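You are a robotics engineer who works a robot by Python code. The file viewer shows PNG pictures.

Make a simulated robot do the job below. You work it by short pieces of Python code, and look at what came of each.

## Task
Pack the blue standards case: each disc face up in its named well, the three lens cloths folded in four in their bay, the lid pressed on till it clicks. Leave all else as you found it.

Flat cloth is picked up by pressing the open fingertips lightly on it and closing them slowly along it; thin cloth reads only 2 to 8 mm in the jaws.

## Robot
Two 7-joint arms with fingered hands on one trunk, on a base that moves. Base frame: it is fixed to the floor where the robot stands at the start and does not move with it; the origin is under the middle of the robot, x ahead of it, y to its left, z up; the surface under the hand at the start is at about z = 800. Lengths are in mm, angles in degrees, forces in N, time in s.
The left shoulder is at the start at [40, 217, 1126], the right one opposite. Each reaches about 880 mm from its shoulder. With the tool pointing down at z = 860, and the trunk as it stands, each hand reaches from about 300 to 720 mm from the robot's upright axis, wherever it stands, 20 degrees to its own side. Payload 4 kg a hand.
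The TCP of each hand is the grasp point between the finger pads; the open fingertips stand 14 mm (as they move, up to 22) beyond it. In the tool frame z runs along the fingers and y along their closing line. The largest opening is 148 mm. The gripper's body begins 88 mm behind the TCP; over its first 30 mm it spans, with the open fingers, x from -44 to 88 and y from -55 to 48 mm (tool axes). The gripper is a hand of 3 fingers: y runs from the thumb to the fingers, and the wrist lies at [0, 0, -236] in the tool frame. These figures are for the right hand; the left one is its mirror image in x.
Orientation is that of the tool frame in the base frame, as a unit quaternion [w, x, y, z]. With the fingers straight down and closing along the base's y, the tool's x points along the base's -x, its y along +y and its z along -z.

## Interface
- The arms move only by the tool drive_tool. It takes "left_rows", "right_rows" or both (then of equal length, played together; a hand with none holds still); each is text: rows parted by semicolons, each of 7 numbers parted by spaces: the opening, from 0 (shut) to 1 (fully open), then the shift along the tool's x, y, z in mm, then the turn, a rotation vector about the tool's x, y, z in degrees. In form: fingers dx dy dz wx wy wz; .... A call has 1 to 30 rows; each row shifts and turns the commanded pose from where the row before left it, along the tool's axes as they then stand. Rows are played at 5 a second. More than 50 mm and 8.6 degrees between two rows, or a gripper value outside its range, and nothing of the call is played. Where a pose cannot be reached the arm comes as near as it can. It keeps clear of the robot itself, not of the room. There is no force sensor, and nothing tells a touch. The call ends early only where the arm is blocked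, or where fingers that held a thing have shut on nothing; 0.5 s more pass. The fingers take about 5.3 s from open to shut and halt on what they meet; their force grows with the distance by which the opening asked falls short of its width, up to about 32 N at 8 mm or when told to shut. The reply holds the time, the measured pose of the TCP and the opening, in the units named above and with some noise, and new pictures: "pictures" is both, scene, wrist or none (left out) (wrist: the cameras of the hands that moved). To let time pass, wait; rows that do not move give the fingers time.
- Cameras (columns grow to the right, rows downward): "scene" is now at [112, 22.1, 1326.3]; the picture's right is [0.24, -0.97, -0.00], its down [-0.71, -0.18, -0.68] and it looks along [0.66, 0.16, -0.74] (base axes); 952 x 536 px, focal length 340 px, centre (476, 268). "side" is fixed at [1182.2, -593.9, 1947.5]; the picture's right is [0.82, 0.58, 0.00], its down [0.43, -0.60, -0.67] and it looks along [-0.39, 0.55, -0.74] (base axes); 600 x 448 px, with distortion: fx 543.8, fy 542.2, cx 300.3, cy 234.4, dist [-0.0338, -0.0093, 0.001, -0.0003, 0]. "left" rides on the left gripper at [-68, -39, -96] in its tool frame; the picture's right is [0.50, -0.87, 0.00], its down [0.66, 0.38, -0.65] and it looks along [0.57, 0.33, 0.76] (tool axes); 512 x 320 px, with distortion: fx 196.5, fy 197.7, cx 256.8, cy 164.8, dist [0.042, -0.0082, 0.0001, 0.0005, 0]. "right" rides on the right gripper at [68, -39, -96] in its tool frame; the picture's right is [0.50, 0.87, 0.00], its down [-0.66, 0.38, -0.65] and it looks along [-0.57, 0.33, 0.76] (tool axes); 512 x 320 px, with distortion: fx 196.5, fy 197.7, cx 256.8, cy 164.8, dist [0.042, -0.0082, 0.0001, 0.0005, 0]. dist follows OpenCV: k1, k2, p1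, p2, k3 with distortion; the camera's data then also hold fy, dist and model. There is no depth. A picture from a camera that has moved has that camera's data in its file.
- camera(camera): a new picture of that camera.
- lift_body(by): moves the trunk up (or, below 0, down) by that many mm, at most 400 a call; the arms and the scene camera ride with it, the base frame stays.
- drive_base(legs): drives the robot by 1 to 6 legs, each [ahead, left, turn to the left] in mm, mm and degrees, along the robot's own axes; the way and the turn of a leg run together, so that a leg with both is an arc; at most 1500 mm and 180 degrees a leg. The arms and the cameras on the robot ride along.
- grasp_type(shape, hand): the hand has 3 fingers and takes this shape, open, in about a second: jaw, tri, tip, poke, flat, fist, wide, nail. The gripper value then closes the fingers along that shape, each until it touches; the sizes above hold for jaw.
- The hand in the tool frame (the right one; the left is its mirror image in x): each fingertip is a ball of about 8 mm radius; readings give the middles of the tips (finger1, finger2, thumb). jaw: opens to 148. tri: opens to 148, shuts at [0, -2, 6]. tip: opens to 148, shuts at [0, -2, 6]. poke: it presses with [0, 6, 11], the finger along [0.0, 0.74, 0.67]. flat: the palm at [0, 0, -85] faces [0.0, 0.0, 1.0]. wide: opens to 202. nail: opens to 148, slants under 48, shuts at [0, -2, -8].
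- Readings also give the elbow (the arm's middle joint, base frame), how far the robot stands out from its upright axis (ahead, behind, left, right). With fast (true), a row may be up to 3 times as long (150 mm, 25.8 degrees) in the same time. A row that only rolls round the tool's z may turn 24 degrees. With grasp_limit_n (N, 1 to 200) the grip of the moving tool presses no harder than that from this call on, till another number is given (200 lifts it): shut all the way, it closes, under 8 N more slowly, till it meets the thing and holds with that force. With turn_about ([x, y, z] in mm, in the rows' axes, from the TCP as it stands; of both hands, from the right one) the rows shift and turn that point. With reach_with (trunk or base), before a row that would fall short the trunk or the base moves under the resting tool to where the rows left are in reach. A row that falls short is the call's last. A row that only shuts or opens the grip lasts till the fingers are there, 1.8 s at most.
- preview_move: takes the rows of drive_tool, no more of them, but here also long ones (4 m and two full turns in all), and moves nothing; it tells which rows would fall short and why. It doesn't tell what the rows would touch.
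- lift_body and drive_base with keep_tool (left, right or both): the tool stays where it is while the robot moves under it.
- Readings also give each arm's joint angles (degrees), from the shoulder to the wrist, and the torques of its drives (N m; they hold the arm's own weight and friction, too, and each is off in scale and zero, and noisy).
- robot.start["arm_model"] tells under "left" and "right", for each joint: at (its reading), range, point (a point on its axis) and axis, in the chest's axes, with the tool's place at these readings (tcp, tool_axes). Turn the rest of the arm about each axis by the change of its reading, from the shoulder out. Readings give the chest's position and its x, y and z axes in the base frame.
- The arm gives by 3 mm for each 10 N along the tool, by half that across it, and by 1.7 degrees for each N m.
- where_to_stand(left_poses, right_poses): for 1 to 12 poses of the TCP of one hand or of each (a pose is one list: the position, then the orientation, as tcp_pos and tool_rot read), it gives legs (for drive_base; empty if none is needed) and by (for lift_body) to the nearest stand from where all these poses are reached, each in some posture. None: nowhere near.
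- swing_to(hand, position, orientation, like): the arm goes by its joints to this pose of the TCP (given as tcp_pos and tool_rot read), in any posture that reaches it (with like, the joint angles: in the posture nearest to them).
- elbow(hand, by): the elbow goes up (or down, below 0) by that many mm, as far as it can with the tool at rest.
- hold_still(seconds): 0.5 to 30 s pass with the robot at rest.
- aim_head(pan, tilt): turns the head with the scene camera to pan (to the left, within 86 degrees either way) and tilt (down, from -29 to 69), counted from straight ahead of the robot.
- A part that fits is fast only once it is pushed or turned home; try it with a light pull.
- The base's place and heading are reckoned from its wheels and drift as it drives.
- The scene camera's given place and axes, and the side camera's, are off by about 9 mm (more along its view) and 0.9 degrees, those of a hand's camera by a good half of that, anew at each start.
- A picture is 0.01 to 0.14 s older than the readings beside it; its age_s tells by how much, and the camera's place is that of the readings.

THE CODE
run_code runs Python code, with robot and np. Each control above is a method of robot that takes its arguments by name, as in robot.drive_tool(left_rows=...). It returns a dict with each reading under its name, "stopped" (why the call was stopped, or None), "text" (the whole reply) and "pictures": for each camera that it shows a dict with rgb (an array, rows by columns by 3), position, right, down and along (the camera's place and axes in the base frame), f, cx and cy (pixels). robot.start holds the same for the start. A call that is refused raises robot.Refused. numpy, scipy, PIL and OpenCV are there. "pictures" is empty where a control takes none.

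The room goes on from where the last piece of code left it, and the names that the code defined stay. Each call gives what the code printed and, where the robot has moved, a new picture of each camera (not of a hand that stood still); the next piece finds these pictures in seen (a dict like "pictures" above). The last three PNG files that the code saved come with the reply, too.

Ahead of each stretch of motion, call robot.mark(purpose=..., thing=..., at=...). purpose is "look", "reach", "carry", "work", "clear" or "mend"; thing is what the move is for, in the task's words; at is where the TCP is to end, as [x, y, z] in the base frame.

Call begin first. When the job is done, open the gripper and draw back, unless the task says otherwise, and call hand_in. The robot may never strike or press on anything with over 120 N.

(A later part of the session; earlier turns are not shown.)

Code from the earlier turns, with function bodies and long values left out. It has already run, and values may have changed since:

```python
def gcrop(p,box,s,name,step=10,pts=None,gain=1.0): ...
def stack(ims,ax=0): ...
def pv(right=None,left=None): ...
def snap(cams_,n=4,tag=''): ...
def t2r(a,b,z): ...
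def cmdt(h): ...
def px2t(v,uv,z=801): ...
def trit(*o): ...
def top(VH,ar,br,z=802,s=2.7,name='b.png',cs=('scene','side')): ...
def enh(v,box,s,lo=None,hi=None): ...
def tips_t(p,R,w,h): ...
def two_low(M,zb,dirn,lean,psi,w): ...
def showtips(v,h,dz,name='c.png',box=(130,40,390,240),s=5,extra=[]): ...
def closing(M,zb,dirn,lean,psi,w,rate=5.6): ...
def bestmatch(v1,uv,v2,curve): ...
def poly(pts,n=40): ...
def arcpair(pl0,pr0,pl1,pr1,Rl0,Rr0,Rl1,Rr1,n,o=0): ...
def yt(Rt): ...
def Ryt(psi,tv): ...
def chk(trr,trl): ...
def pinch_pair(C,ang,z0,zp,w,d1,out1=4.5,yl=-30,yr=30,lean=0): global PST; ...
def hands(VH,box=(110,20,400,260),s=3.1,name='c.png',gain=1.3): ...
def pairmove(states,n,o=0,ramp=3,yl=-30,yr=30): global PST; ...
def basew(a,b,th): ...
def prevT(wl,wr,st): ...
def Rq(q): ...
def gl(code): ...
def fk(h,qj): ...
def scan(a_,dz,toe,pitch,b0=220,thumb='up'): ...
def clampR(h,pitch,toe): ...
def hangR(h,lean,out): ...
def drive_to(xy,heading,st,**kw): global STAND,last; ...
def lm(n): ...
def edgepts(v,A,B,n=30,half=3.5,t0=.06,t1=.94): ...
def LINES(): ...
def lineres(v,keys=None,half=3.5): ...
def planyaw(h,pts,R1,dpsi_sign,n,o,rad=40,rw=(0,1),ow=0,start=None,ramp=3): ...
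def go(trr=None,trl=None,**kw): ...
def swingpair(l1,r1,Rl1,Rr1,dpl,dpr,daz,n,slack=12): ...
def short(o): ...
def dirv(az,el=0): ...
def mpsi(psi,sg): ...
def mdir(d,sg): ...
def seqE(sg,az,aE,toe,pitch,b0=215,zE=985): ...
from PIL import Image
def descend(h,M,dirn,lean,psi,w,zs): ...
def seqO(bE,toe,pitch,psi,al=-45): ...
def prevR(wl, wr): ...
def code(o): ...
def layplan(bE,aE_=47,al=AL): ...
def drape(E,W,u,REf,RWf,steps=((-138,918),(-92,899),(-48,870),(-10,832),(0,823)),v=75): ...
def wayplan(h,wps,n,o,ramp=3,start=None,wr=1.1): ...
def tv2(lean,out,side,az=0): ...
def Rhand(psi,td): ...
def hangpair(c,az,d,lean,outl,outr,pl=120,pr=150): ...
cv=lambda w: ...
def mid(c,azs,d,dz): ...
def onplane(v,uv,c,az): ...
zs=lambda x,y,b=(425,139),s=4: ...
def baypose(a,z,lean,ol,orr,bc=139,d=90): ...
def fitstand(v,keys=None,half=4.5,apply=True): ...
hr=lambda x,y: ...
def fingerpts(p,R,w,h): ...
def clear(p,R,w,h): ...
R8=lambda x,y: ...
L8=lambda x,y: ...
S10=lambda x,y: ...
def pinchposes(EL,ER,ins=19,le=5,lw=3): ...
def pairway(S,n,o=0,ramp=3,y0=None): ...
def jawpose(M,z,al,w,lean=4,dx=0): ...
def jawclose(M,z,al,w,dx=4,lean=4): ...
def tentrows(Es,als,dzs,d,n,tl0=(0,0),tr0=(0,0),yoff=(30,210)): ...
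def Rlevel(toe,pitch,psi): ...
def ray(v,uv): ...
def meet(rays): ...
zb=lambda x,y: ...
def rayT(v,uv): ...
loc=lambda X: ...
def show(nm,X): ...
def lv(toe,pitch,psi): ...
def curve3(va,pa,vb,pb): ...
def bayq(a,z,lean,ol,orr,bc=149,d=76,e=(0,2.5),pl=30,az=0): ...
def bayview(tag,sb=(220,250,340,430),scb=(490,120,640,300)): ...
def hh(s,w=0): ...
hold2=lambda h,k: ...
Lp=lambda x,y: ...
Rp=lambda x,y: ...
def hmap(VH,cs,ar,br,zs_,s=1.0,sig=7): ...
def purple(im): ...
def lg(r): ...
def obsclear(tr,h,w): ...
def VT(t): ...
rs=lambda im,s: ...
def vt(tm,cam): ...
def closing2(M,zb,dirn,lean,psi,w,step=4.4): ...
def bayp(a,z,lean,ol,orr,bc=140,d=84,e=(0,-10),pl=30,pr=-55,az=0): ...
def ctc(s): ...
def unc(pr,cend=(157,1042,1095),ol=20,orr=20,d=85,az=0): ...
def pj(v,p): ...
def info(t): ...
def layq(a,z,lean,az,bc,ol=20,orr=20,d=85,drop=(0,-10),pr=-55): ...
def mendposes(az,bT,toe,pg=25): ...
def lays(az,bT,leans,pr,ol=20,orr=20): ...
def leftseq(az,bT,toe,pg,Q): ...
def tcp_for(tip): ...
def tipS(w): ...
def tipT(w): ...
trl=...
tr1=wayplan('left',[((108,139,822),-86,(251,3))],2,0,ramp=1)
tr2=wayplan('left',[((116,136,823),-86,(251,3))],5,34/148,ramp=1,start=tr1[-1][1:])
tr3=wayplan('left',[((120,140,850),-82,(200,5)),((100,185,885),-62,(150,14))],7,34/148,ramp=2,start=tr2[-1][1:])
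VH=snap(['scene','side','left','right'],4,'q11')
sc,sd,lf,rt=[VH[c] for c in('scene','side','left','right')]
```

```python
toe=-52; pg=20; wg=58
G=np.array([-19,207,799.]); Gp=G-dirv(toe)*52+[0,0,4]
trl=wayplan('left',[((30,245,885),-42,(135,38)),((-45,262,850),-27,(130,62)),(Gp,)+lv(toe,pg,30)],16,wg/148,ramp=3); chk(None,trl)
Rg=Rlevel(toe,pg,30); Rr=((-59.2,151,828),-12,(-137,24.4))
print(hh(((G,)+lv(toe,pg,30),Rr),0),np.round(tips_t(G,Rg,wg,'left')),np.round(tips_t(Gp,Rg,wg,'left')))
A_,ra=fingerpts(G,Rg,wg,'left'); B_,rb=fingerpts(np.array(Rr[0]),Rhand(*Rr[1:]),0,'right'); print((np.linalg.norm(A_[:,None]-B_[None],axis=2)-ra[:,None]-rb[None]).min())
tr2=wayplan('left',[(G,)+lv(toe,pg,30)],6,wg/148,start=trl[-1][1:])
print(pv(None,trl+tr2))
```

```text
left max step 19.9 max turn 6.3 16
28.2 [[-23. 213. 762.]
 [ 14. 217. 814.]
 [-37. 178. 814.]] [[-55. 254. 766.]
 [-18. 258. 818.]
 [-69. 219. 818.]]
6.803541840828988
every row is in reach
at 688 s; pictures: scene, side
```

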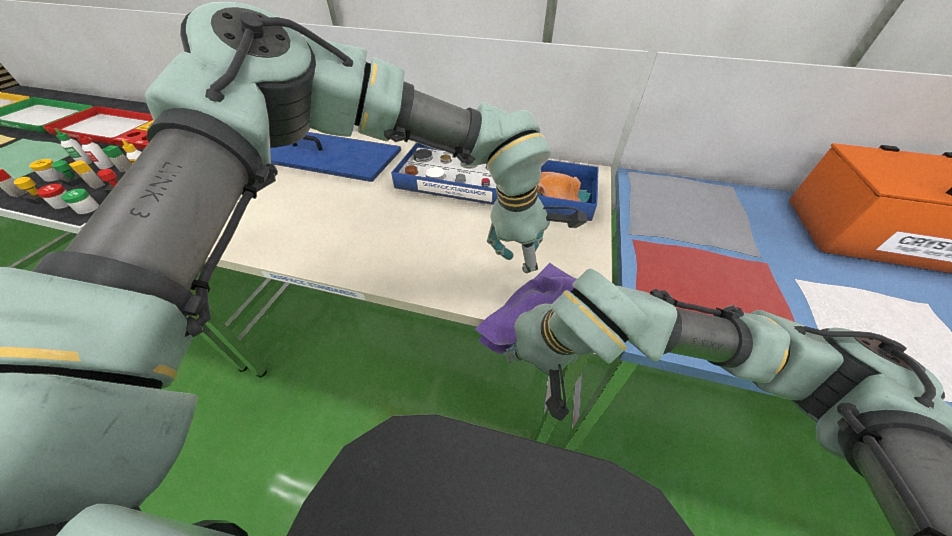

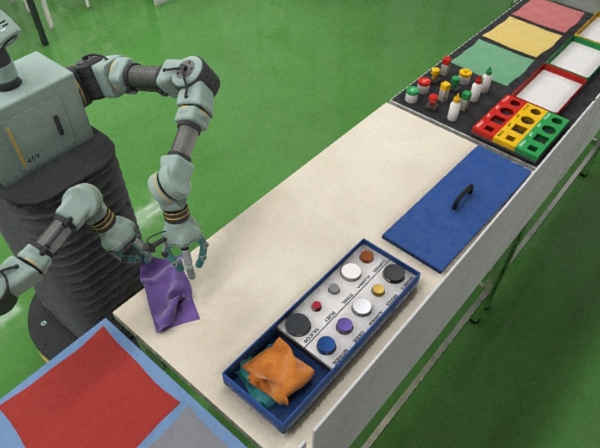

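```python
G=np.array([-21.5,213,799.]); Gp=G-dirv(toe)*46+[0,0,2]
trl=wayplan('left',[((30,245,885),-42,(135,38)),((-46,262,848),-27,(130,62)),(Gp,)+lv(toe,pg,30)],15,wg/148,ramp=3); chk(None,trl)
robot.mark(purpose='reach',thing='purple lens cloth, open corners',at=[float(x) for x in t2r(*G)])
r=go(None,trl)
VH=snap(['scene','side','left','right'],4,'q12')
Image.fromarray(stack([enh(VH['left'],(130,60,400,280),3.4),enh(VH['right'],(230,70,400,200),5)],1)).save('a.png')
gcrop(VH['scene'],(420,280,540,390),7,'b.png',step=10,gain=1.3)
```

```text
left max step 22.1 max turn 6.7 15
left t 692.8 tcp [343.    8.1 800.1] err [ 0.4  0.2 -0.9] [ 0.1 -0.1 -0.3] w 58.0 tips [[-32.2, 18.7, 6.7], [32.5, 18.7, 6.7], [0.1, -37.5, 5.3]] q [20, 57, -56, 126, -159, 20, -43]
["left joints allow a turn about the tool's z of: [130.0, -300.0]"]
at 693 s; pictures: scene, left, side, a.png, b.png
```

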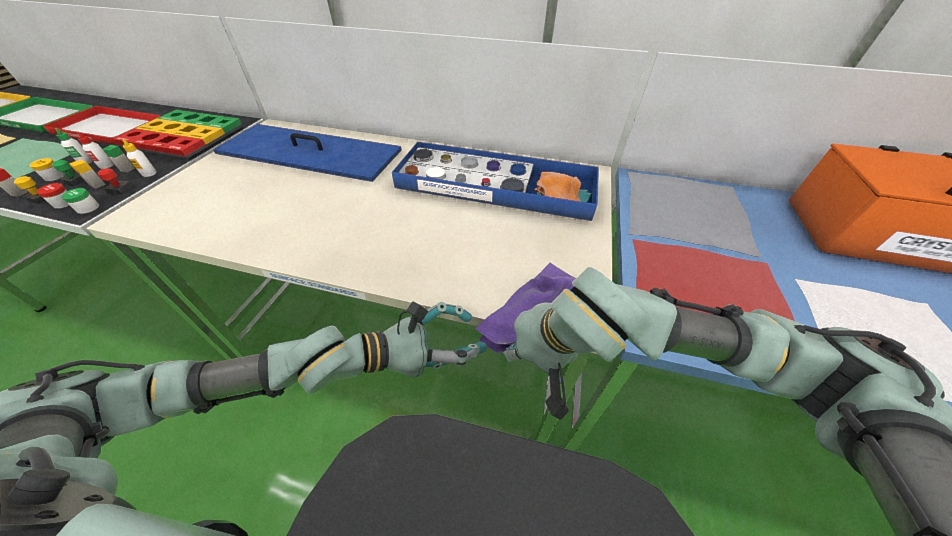

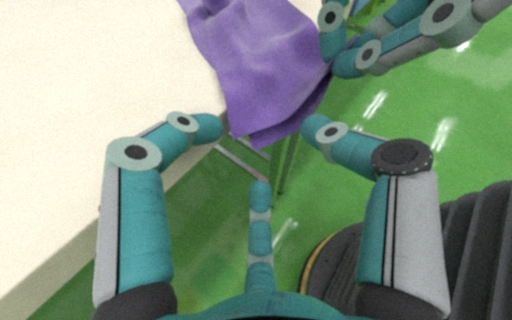

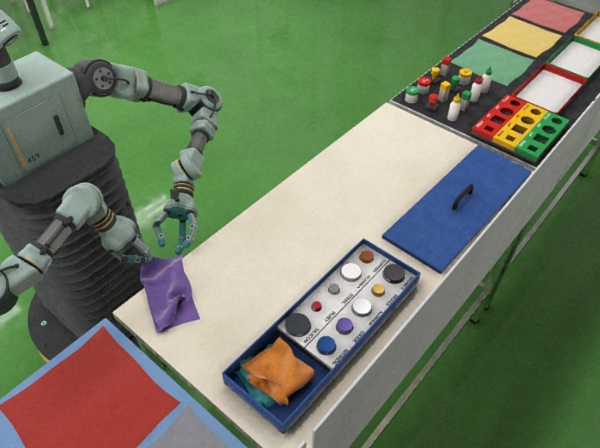

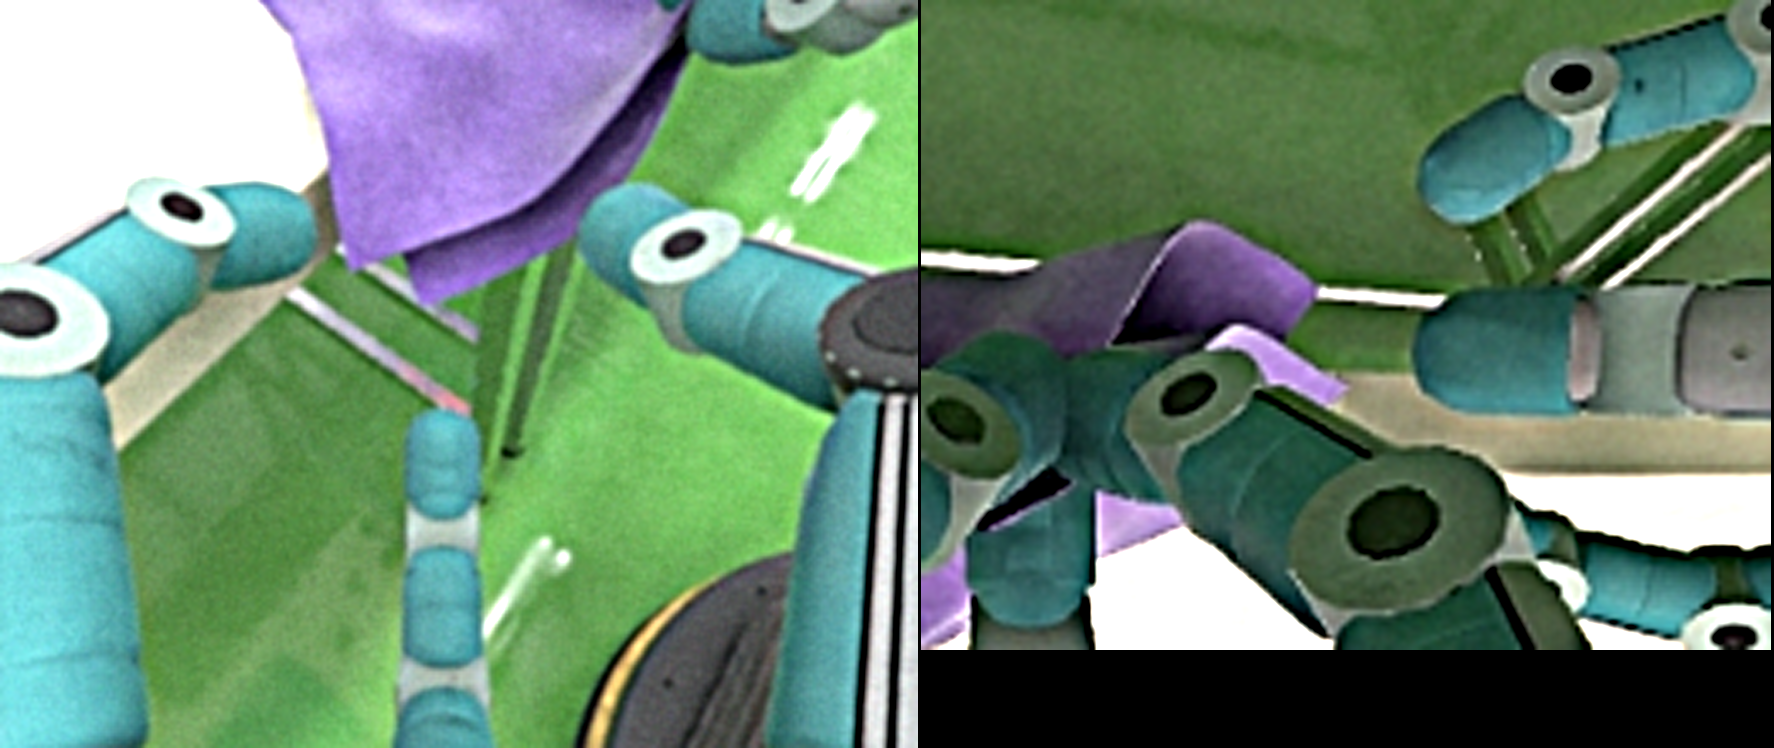

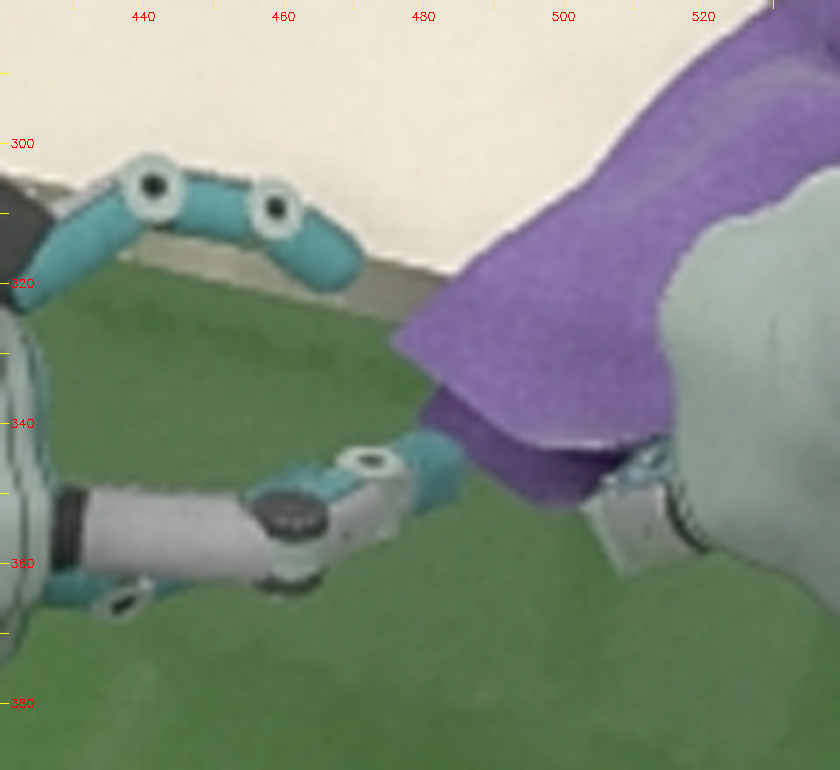

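```python
sc,sd,lf,rt=[VH[c] for c in('scene','side','left','right')]
print(trit((lf,(233.3,139.2)),(rt,(315.6,147))),trit((lf,(254.8,149.5)),(rt,(309.5,128.3))))
print(trit((lf,(233.3,139.2)),(sc,(475,328.3))))
# bottom layer's lowest point of its top edge
pts=[(296,117.5),(286.5,114),(281,116.5)]
poly_=[(255,149.5),(272,143),(288,136.5),(300,131),(312,112),(322,98),(331,80)]
try: print(curve3(rt,pts,lf,poly_))
except Exception as e: print(e)
print('edge',[px2t(lf,uv,799.5) for uv in((130,180),(100,207),(20,290))])
gcrop(lf,(0,90,260,320),3.5,'a.png',step=10,pts=[pj(lf,(0,b,799.5)) for b in range(220,400,10)]+[pj(lf,(0,b,770)) for b in range(220,400,10)])
```

```text
(array([-18.4, 242.7, 788.5]), np.float64(0.0)) (array([-30.9, 232.1, 774.5]), np.float64(0.6))
(array([-19.6, 243.7, 790.7]), np.float64(0.0))
(296, 117.5) [272.2 142.9] [-36.8 214.4 768.5] 0.0
(286.5, 114) [302.5 127.1] [-51.9 192.7 780.6] 0.1
(281, 116.5) [306.4 120.9] [-51.5 187.1 783.4] 0.1
None
edge [array([[  4.4, 310.9]]), array([[  2.9, 331.1]]), array([[ -4.9, 374.5]])]
at 693 s; pictures: a.png
```

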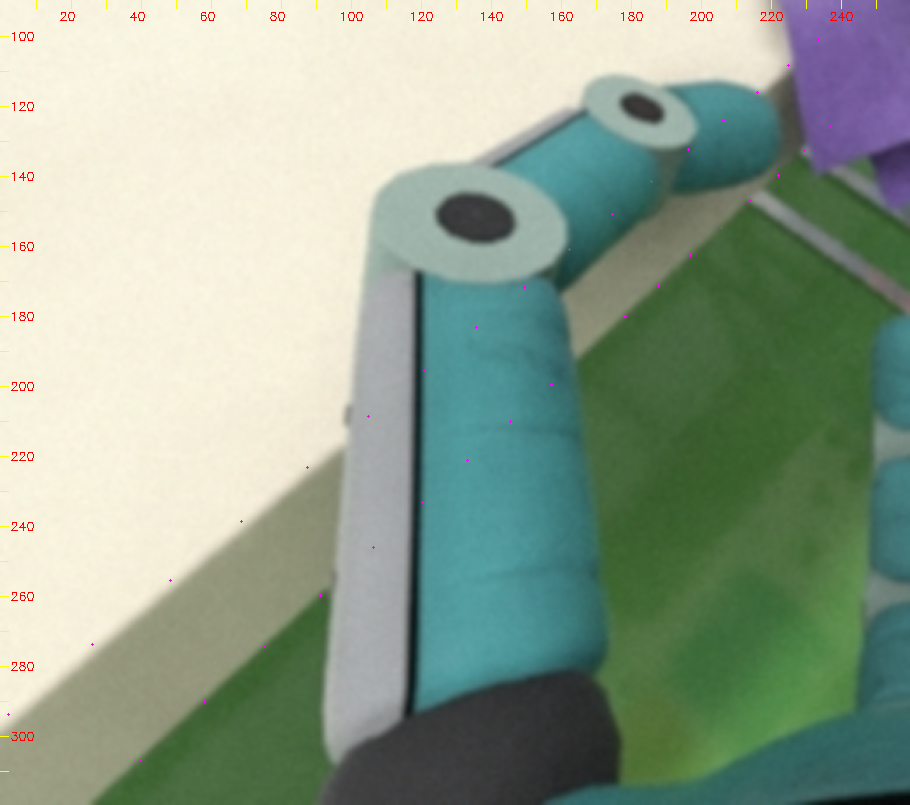

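```python
G=np.array([-22.5,213,795.5]); wg=60
for ps_ in(22,38): print(ps_,np.round(tips_t(G,Rlevel(toe,pg,ps_),wg,'left')))
ps_=min((22,38),key=lambda q:-tips_t(G,Rlevel(toe,pg,q),wg,'left')[1][2]); print(ps_)
A_,ra=fingerpts(G,Rlevel(toe,pg,ps_),wg,'left'); print((np.linalg.norm(A_[:,None]-B_[None],axis=2)-ra[:,None]-rb[None]).min())
tr1=wayplan('left',[(G-dirv(toe)*30+[0,0,.5],)+lv(toe,pg,ps_),(G,)+lv(toe,pg,ps_)],6,wg/148,ramp=2); chk(None,tr1)
r=go(None,tr1)
VH=snap(['scene','side','left','right'],4,'q13')
Image.fromarray(stack([enh(VH['left'],(130,60,400,280),3.4),enh(VH['right'],(230,70,400,200),5)],1)).save('a.png')
gcrop(VH['scene'],(420,280,540,390),7,'b.png',step=10,gain=1.3)
```

```text
22 [[-23. 222. 758.]
 [  9. 221. 815.]
 [-44. 183. 807.]]
38 [[-31. 215. 758.]
 [ 12. 226. 807.]
 [-38. 184. 815.]]
22
10.628243685601465
left max step 10.7 max turn 4.4 6
left t 694.3 tcp [366.1 -30.5 795.1] err [-0.1  0.4 -0.4] [-0.1  0.1 -0. ] w 59.6 tips [[-33.1, 19.6, 6.0], [32.7, 19.2, 6.1], [0.4, -37.8, 6.4]] q [21, 48, -52, 123, -154, 27, -62]
["left joints allow a turn about the tool's z of: [120.0, -230.0]"]
at 695 s; pictures: scene, left, side, a.png, b.png
```

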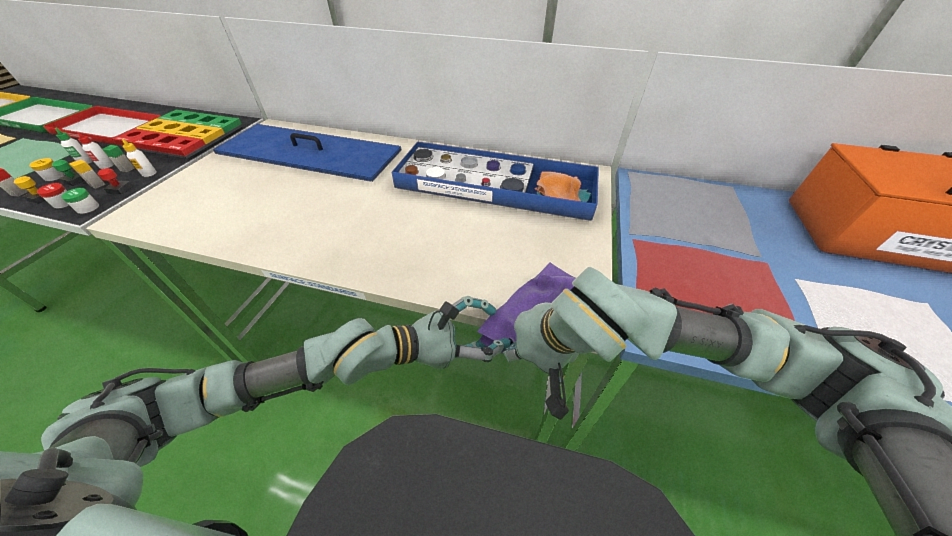

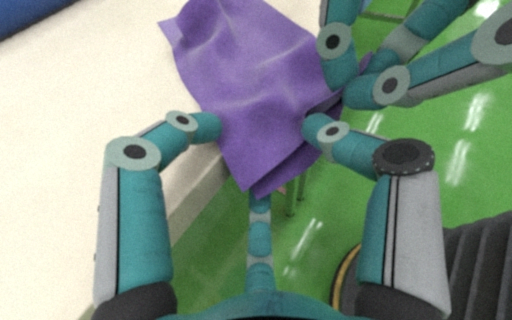

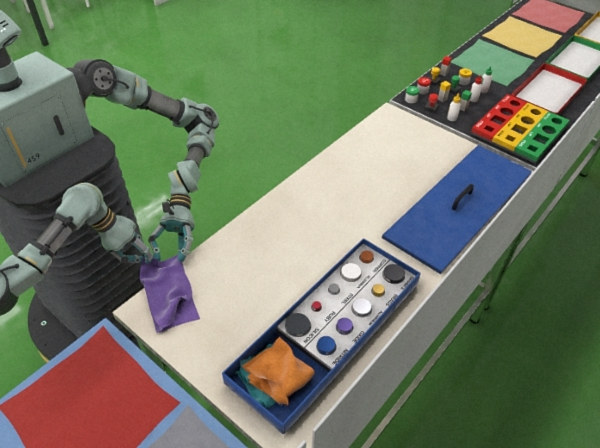

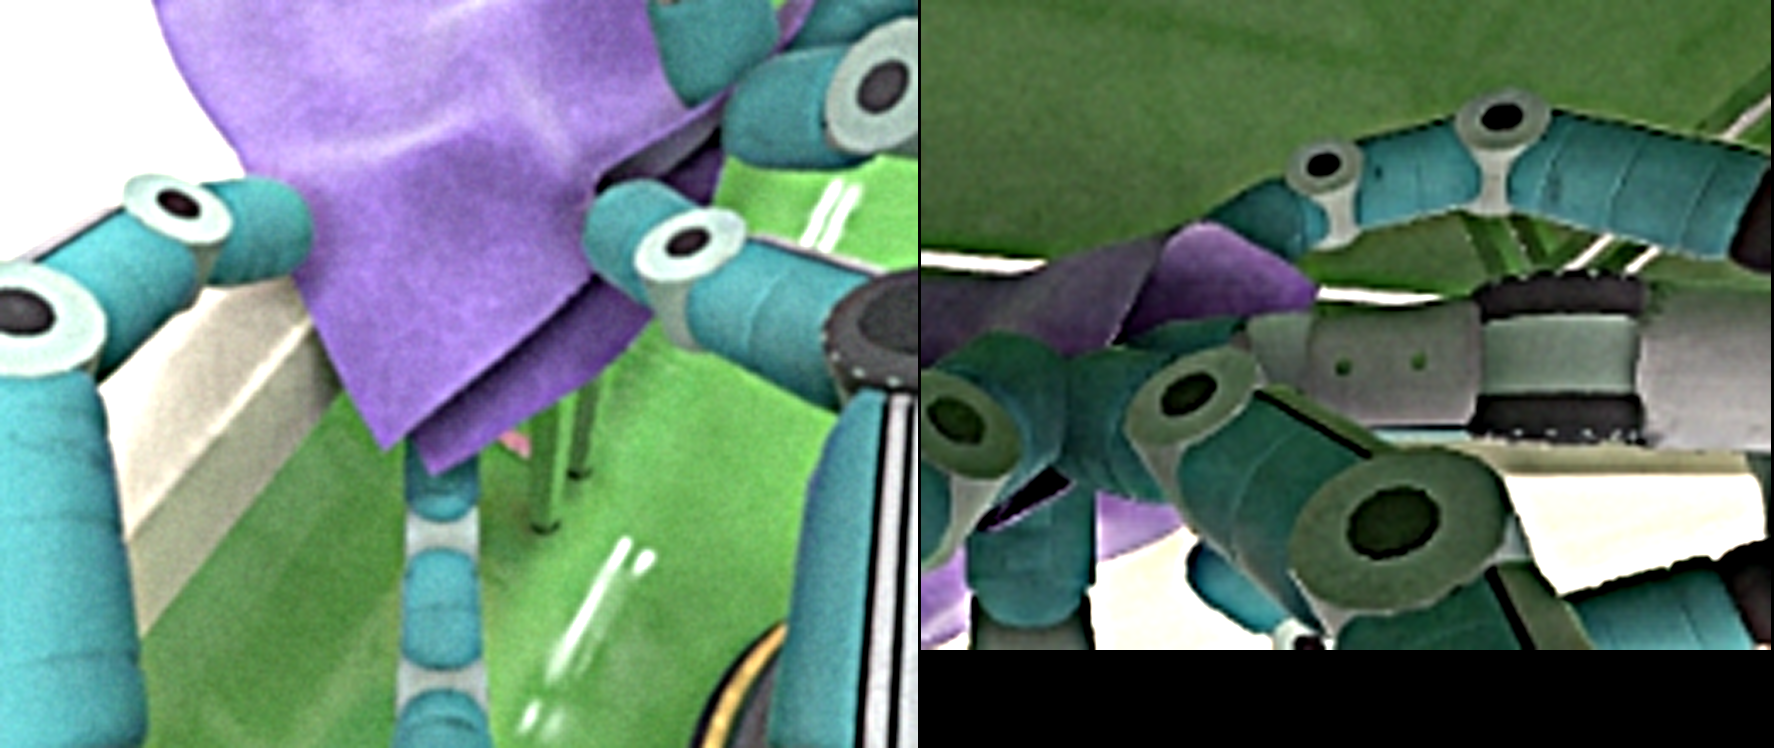

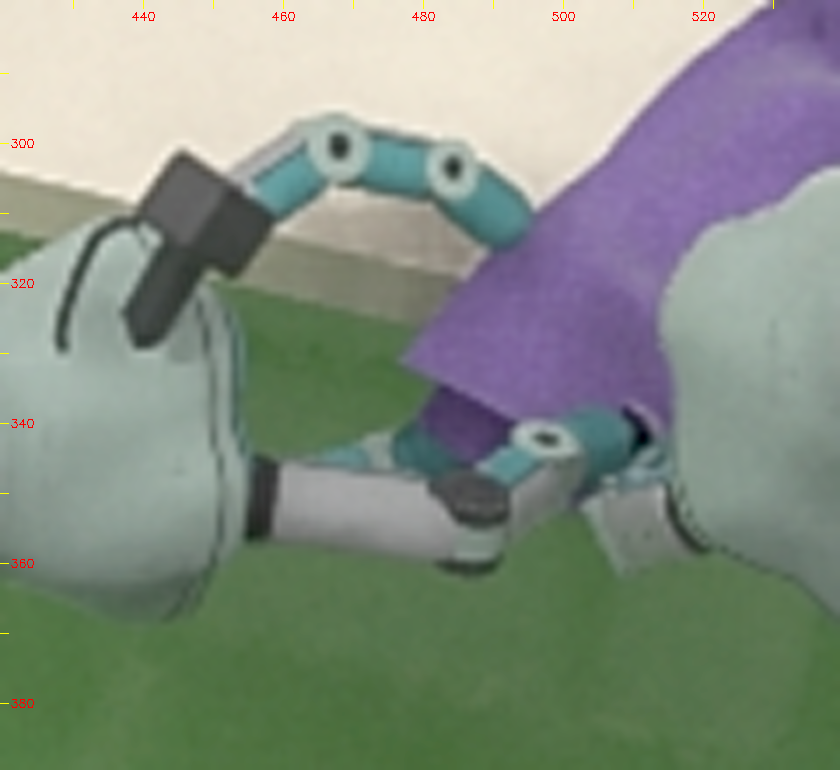

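```python
G2=np.array([-22,214.5,806.]); print(np.round(tips_t(G2,Rlevel(-59,pg,32),wg,'left')))
A_,ra=fingerpts(G2,Rlevel(-59,pg,32),wg,'left'); print((np.linalg.norm(A_[:,None]-B_[None],axis=2)-ra[:,None]-rb[None]).min())
tr1=wayplan('left',[(G2,)+lv(-59,pg,32)],3,wg/148,ramp=1); chk(None,tr1)
r=go(None,tr1)
VH=snap(['scene','left','right'],4,'q14')
Image.fromarray(stack([enh(VH['left'],(130,60,400,280),3.4),enh(VH['scene'],(450,285,540,375),8)],1)).save('a.png')
```

```text
[[-27. 220. 768.]
 [ 13. 222. 821.]
 [-43. 187. 823.]]
13.315237357661367
left max step 4.6 max turn 4.3 3
left t 695.6 tcp [366.8 -28.3 805.5] err [-0.1  1.2 -0.5] [ 0.  -0.3  0.3] w 59.6 tips [[-33.1, 19.6, 6.0], [32.7, 19.2, 6.1], [0.4, -37.8, 6.4]] q [31, 52, -62, 120, -134, 20, -63]
["left joints allow a turn about the tool's z of: [140.0, -310.0]"]
at 696 s; pictures: scene, left, side, a.png
```

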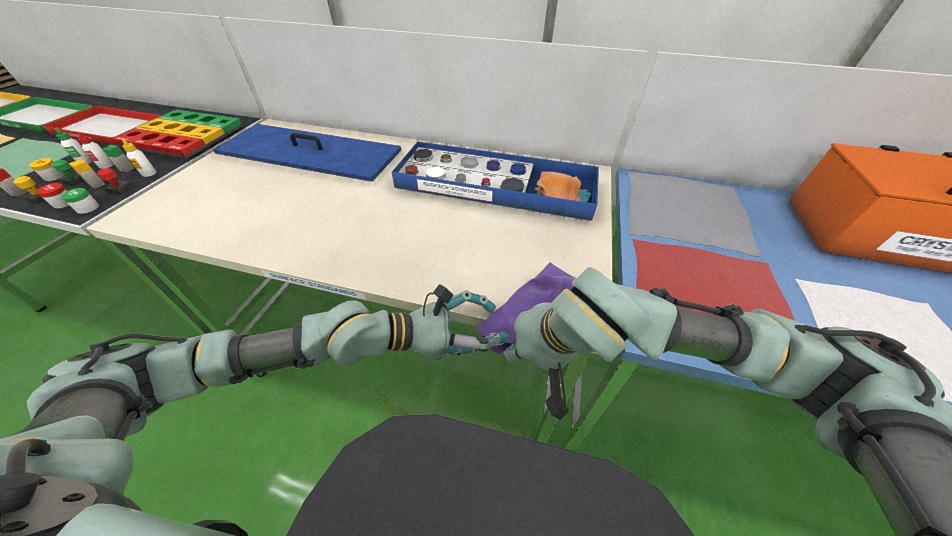

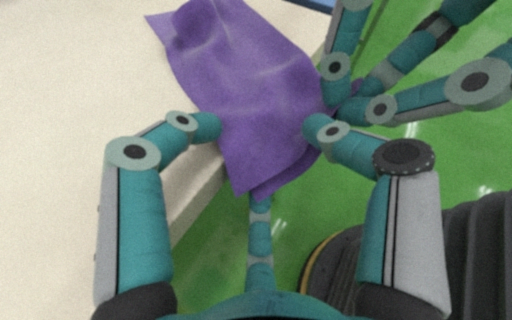

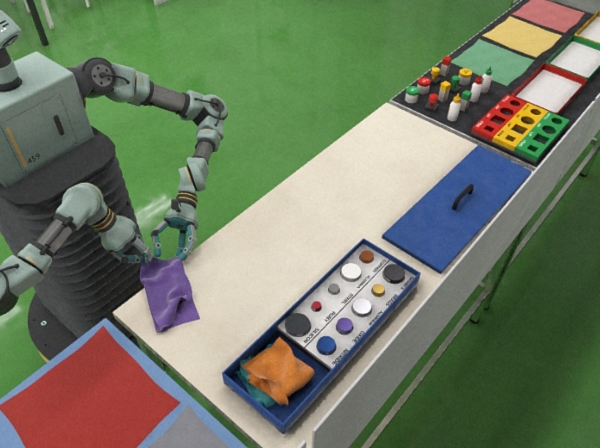

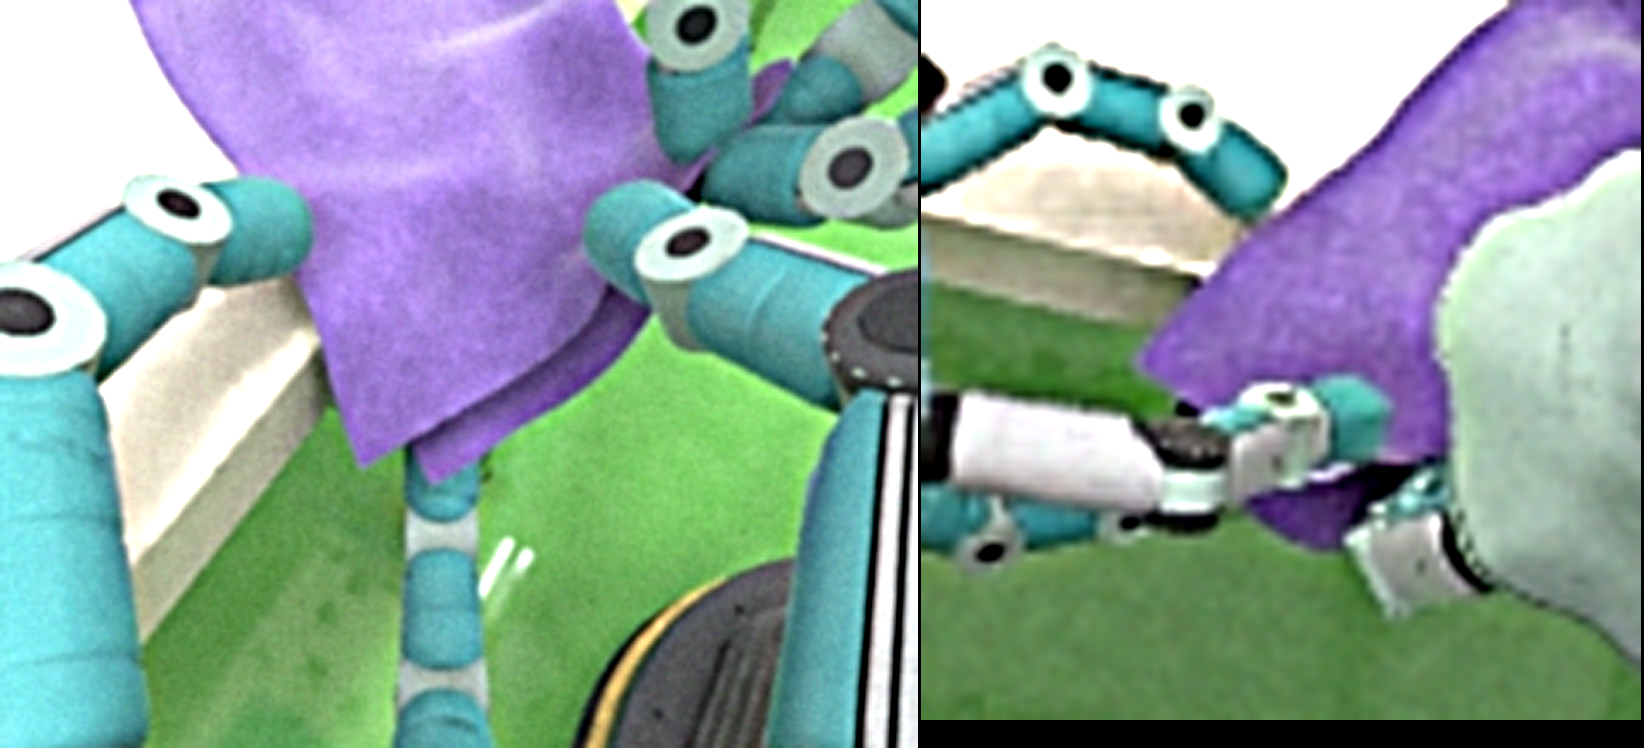

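```python
G3=np.array([-22,212,805.5])
tr1=wayplan('left',[(G3,)+lv(-54,pg,30)],11,0,ramp=2); tr1+=[tr1[-1]]*2; chk(None,tr1)
r=go(None,tr1,grasp_limit_n=14)
VH=snap(['scene','side','left','right'],4,'q15')
Image.fromarray(stack([enh(VH['left'],(130,60,400,280),3.4),enh(VH['scene'],(450,285,540,375),8)],1)).save('a.png')
Image.fromarray(enh(VH['right'],(200,70,400,200),5)).save('b.png')
```

```text
left max step 0.3 max turn 0.5 13
left t 698.8 tcp [366.5 -31.5 804.9] err [-0.1  0.5 -0.6] [0.1 0.1 0. ] w 0.0 tips [[-6.1, 3.0, 7.5], [8.8, 7.3, 7.7], [-0.1, -5.3, 8.1]] q [23, 49, -53, 123, -148, 28, -59]
["left joints allow a turn about the tool's z of: [130.0, -240.0]"]
at 699 s; pictures: scene, left, side, a.png, b.png
```

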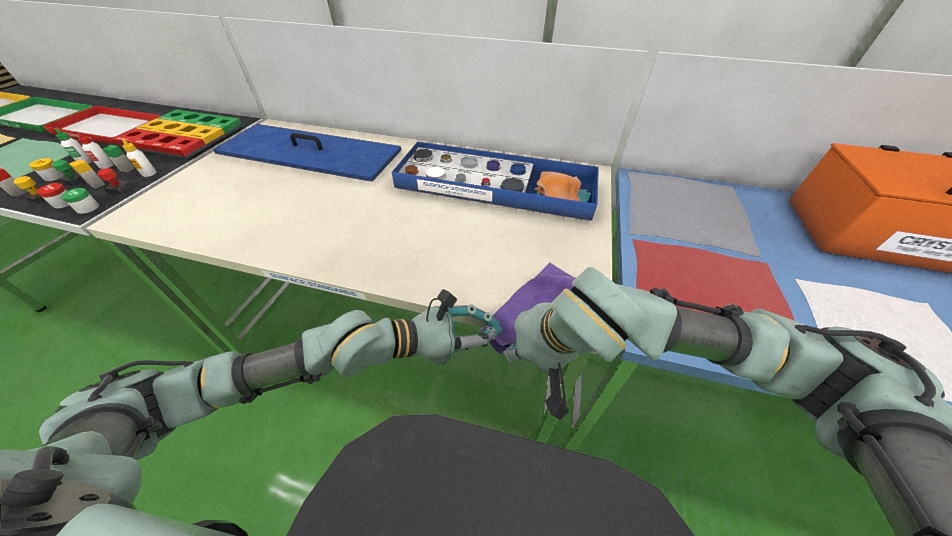

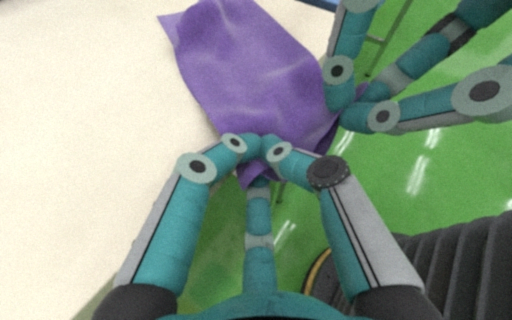

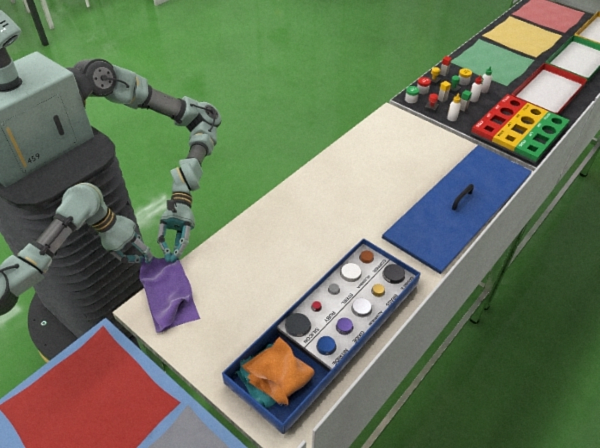

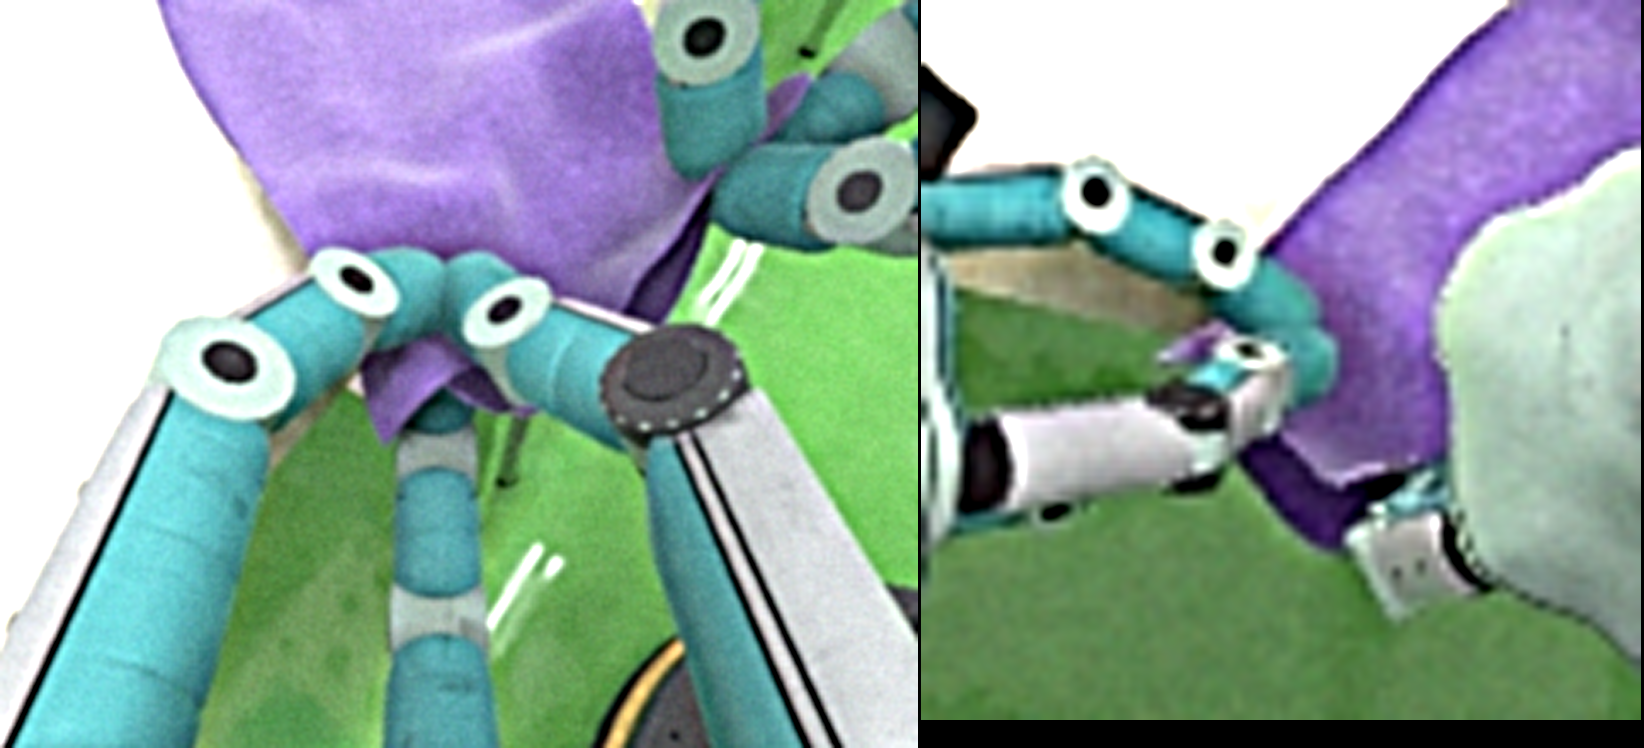

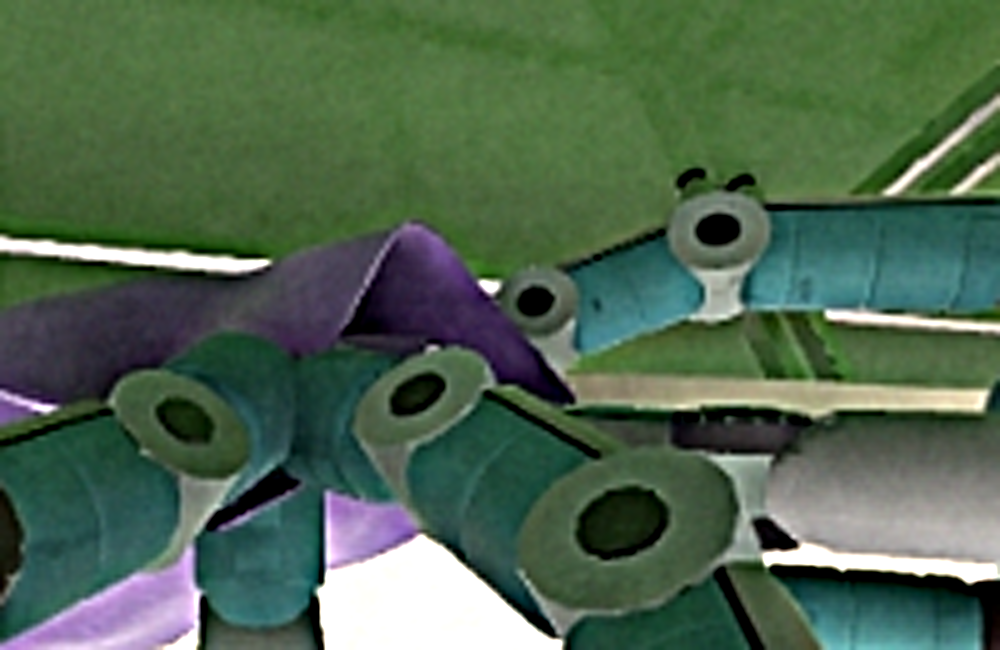

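```python
def mixo(A,B,t):
    tvv=lambda q:q[1]*np.array([np.cos(np.radians(q[0])),np.sin(np.radians(q[0]))])
    v=tvv(A[1])*(1-t)+tvv(B[1])*t; return A[0]*(1-t)+B[0]*t,(np.degrees(np.arctan2(v[1],v[0])),np.hypot(*v))
def pairc(c,v,oL,oR):
    c=np.array(c,float); v=np.array(v,float); z7=np.array([0,0,7.])
    return (c+v/2-Rhand(*oL)@z7,)+tuple(oL),(c-v/2-Rhand(*oR)@z7,)+tuple(oR)
L0=(cmdt('left'),)+lv(-54,20,30); R0=(cmdt('right'),-12,(-137,24.4))
v0=ctc(L0)-ctc(R0); c0=(ctc(L0)+ctc(R0))/2; print(v0,np.linalg.norm(v0),c0)
oLf=(30,(90,24)); oRf=(-45,(270,20)); vf=np.array([0,75,-10.]); S=[]
for c,t,tv_ in[((-30,178,838),.08,.1),((5,165,900),.32,.35),((55,150,1000),.68,.72),((100,140,1105),1,1)]:
    v=v0*(1-tv_)+vf*tv_; v*=(np.linalg.norm(v0)*(1-tv_)+np.linalg.norm(vf)*tv_)/np.linalg.norm(v)
    S.append(pairc(c,v,mixo(L0[1:],oLf,t),mixo(R0[1:],oRf,t**2)))
print([hh(s) for s in S]); print(S[-1])
trr,trl=pairway(S,22,0); chk(trr,trl); print(pv(trr,trl))
```

```text
[ 39.   53.7 -18.5] 68.8884897939722 [-37.6 179.8 812.4]
[34.1, 38.1, 37.6, 32.6]
((array([ 100. ,  180.3, 1106.4]), 30, (np.float64(90.0), np.float64(24.0))), (array([ 100. ,  100.1, 1116.6]), -45, (np.float64(-90.00000000000001), np.float64(20.0))))
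right max step 17.6 max turn 3.4 22
left max step 17.0 max turn 4.6 22
dist [75. 75. 76. 77. 77. 77. 78. 78. 78. 79. 79. 79. 80. 80. 80. 80. 81. 81. 81. 81. 81. 81.]
every row is in reach
at 699 s; pictures: scene, side
```

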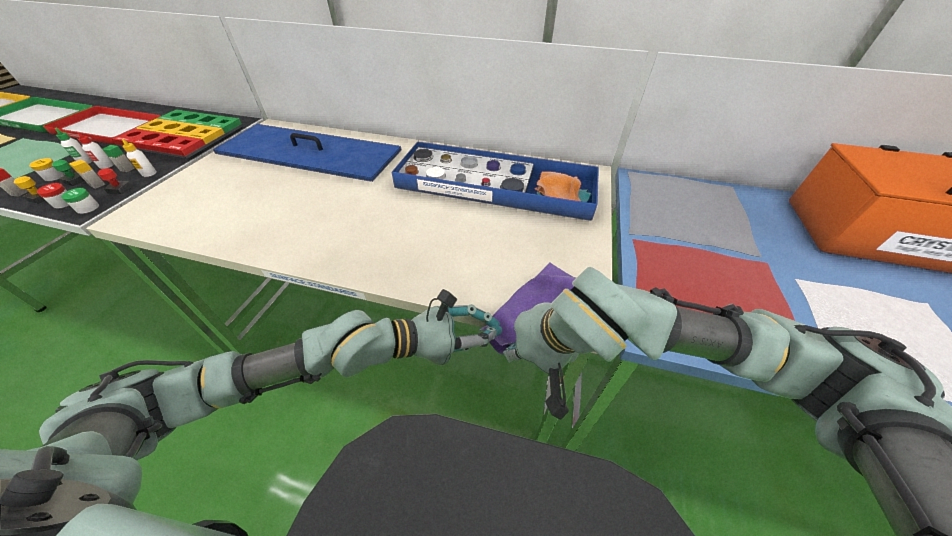

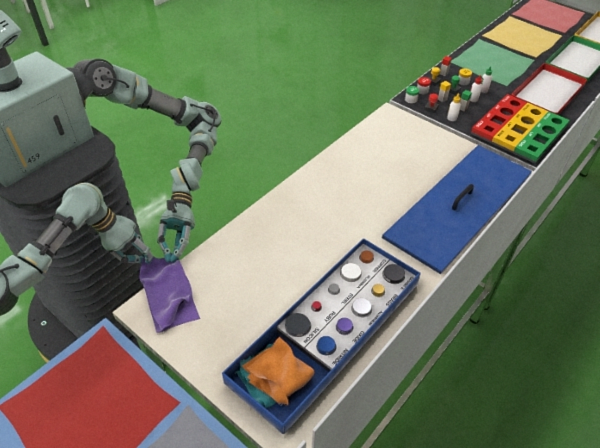

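```python
robot.mark(purpose='carry',thing='purple lens cloth',at=[float(x) for x in trl[-1][1]])
r=go(trr,trl)
VH=snap(['scene','side','left','right'],4,'q16')
hands(VH,(60,0,460,260),2.0,name='b.png',gain=1.2)
Image.fromarray(stack([enh(VH['scene'],(470,110,640,300),4.2),enh(VH['side'],(110,170,230,320),5.3)],1)).save('a.png')
```

```text
right t 703.6 tcp [ 478.1 -156.5 1116.8] err [ 1.3 -1.   0.2] [ 0.2 -0.2 -0.1] w 0.0 tips [[2.1, 8.0, 7.6], [-11.6, 4.8, 5.8], [0.0, -1.7, 5.6]] q [101, 16, -65, 65, -127, 130, 144]
left t 703.6 tcp [ 485.2  -75.8 1105.7] err [ 0.4 -0.1 -0.7] [-0.1 -0.2  0.1] w 0.0 tips [[-6.1, 3.0, 7.5], [8.2, 8.0, 7.7], [-0.1, -5.3, 8.1]] q [101, 18, -69, 66, -115, 120, -47]
["left joints allow a turn about the tool's z of: [120.0, -240.0]", "right joints allow a turn about the tool's z of: [50.0, -320.0]"]
at 704 s; pictures: scene, right, left, side, b.png, a.png
```

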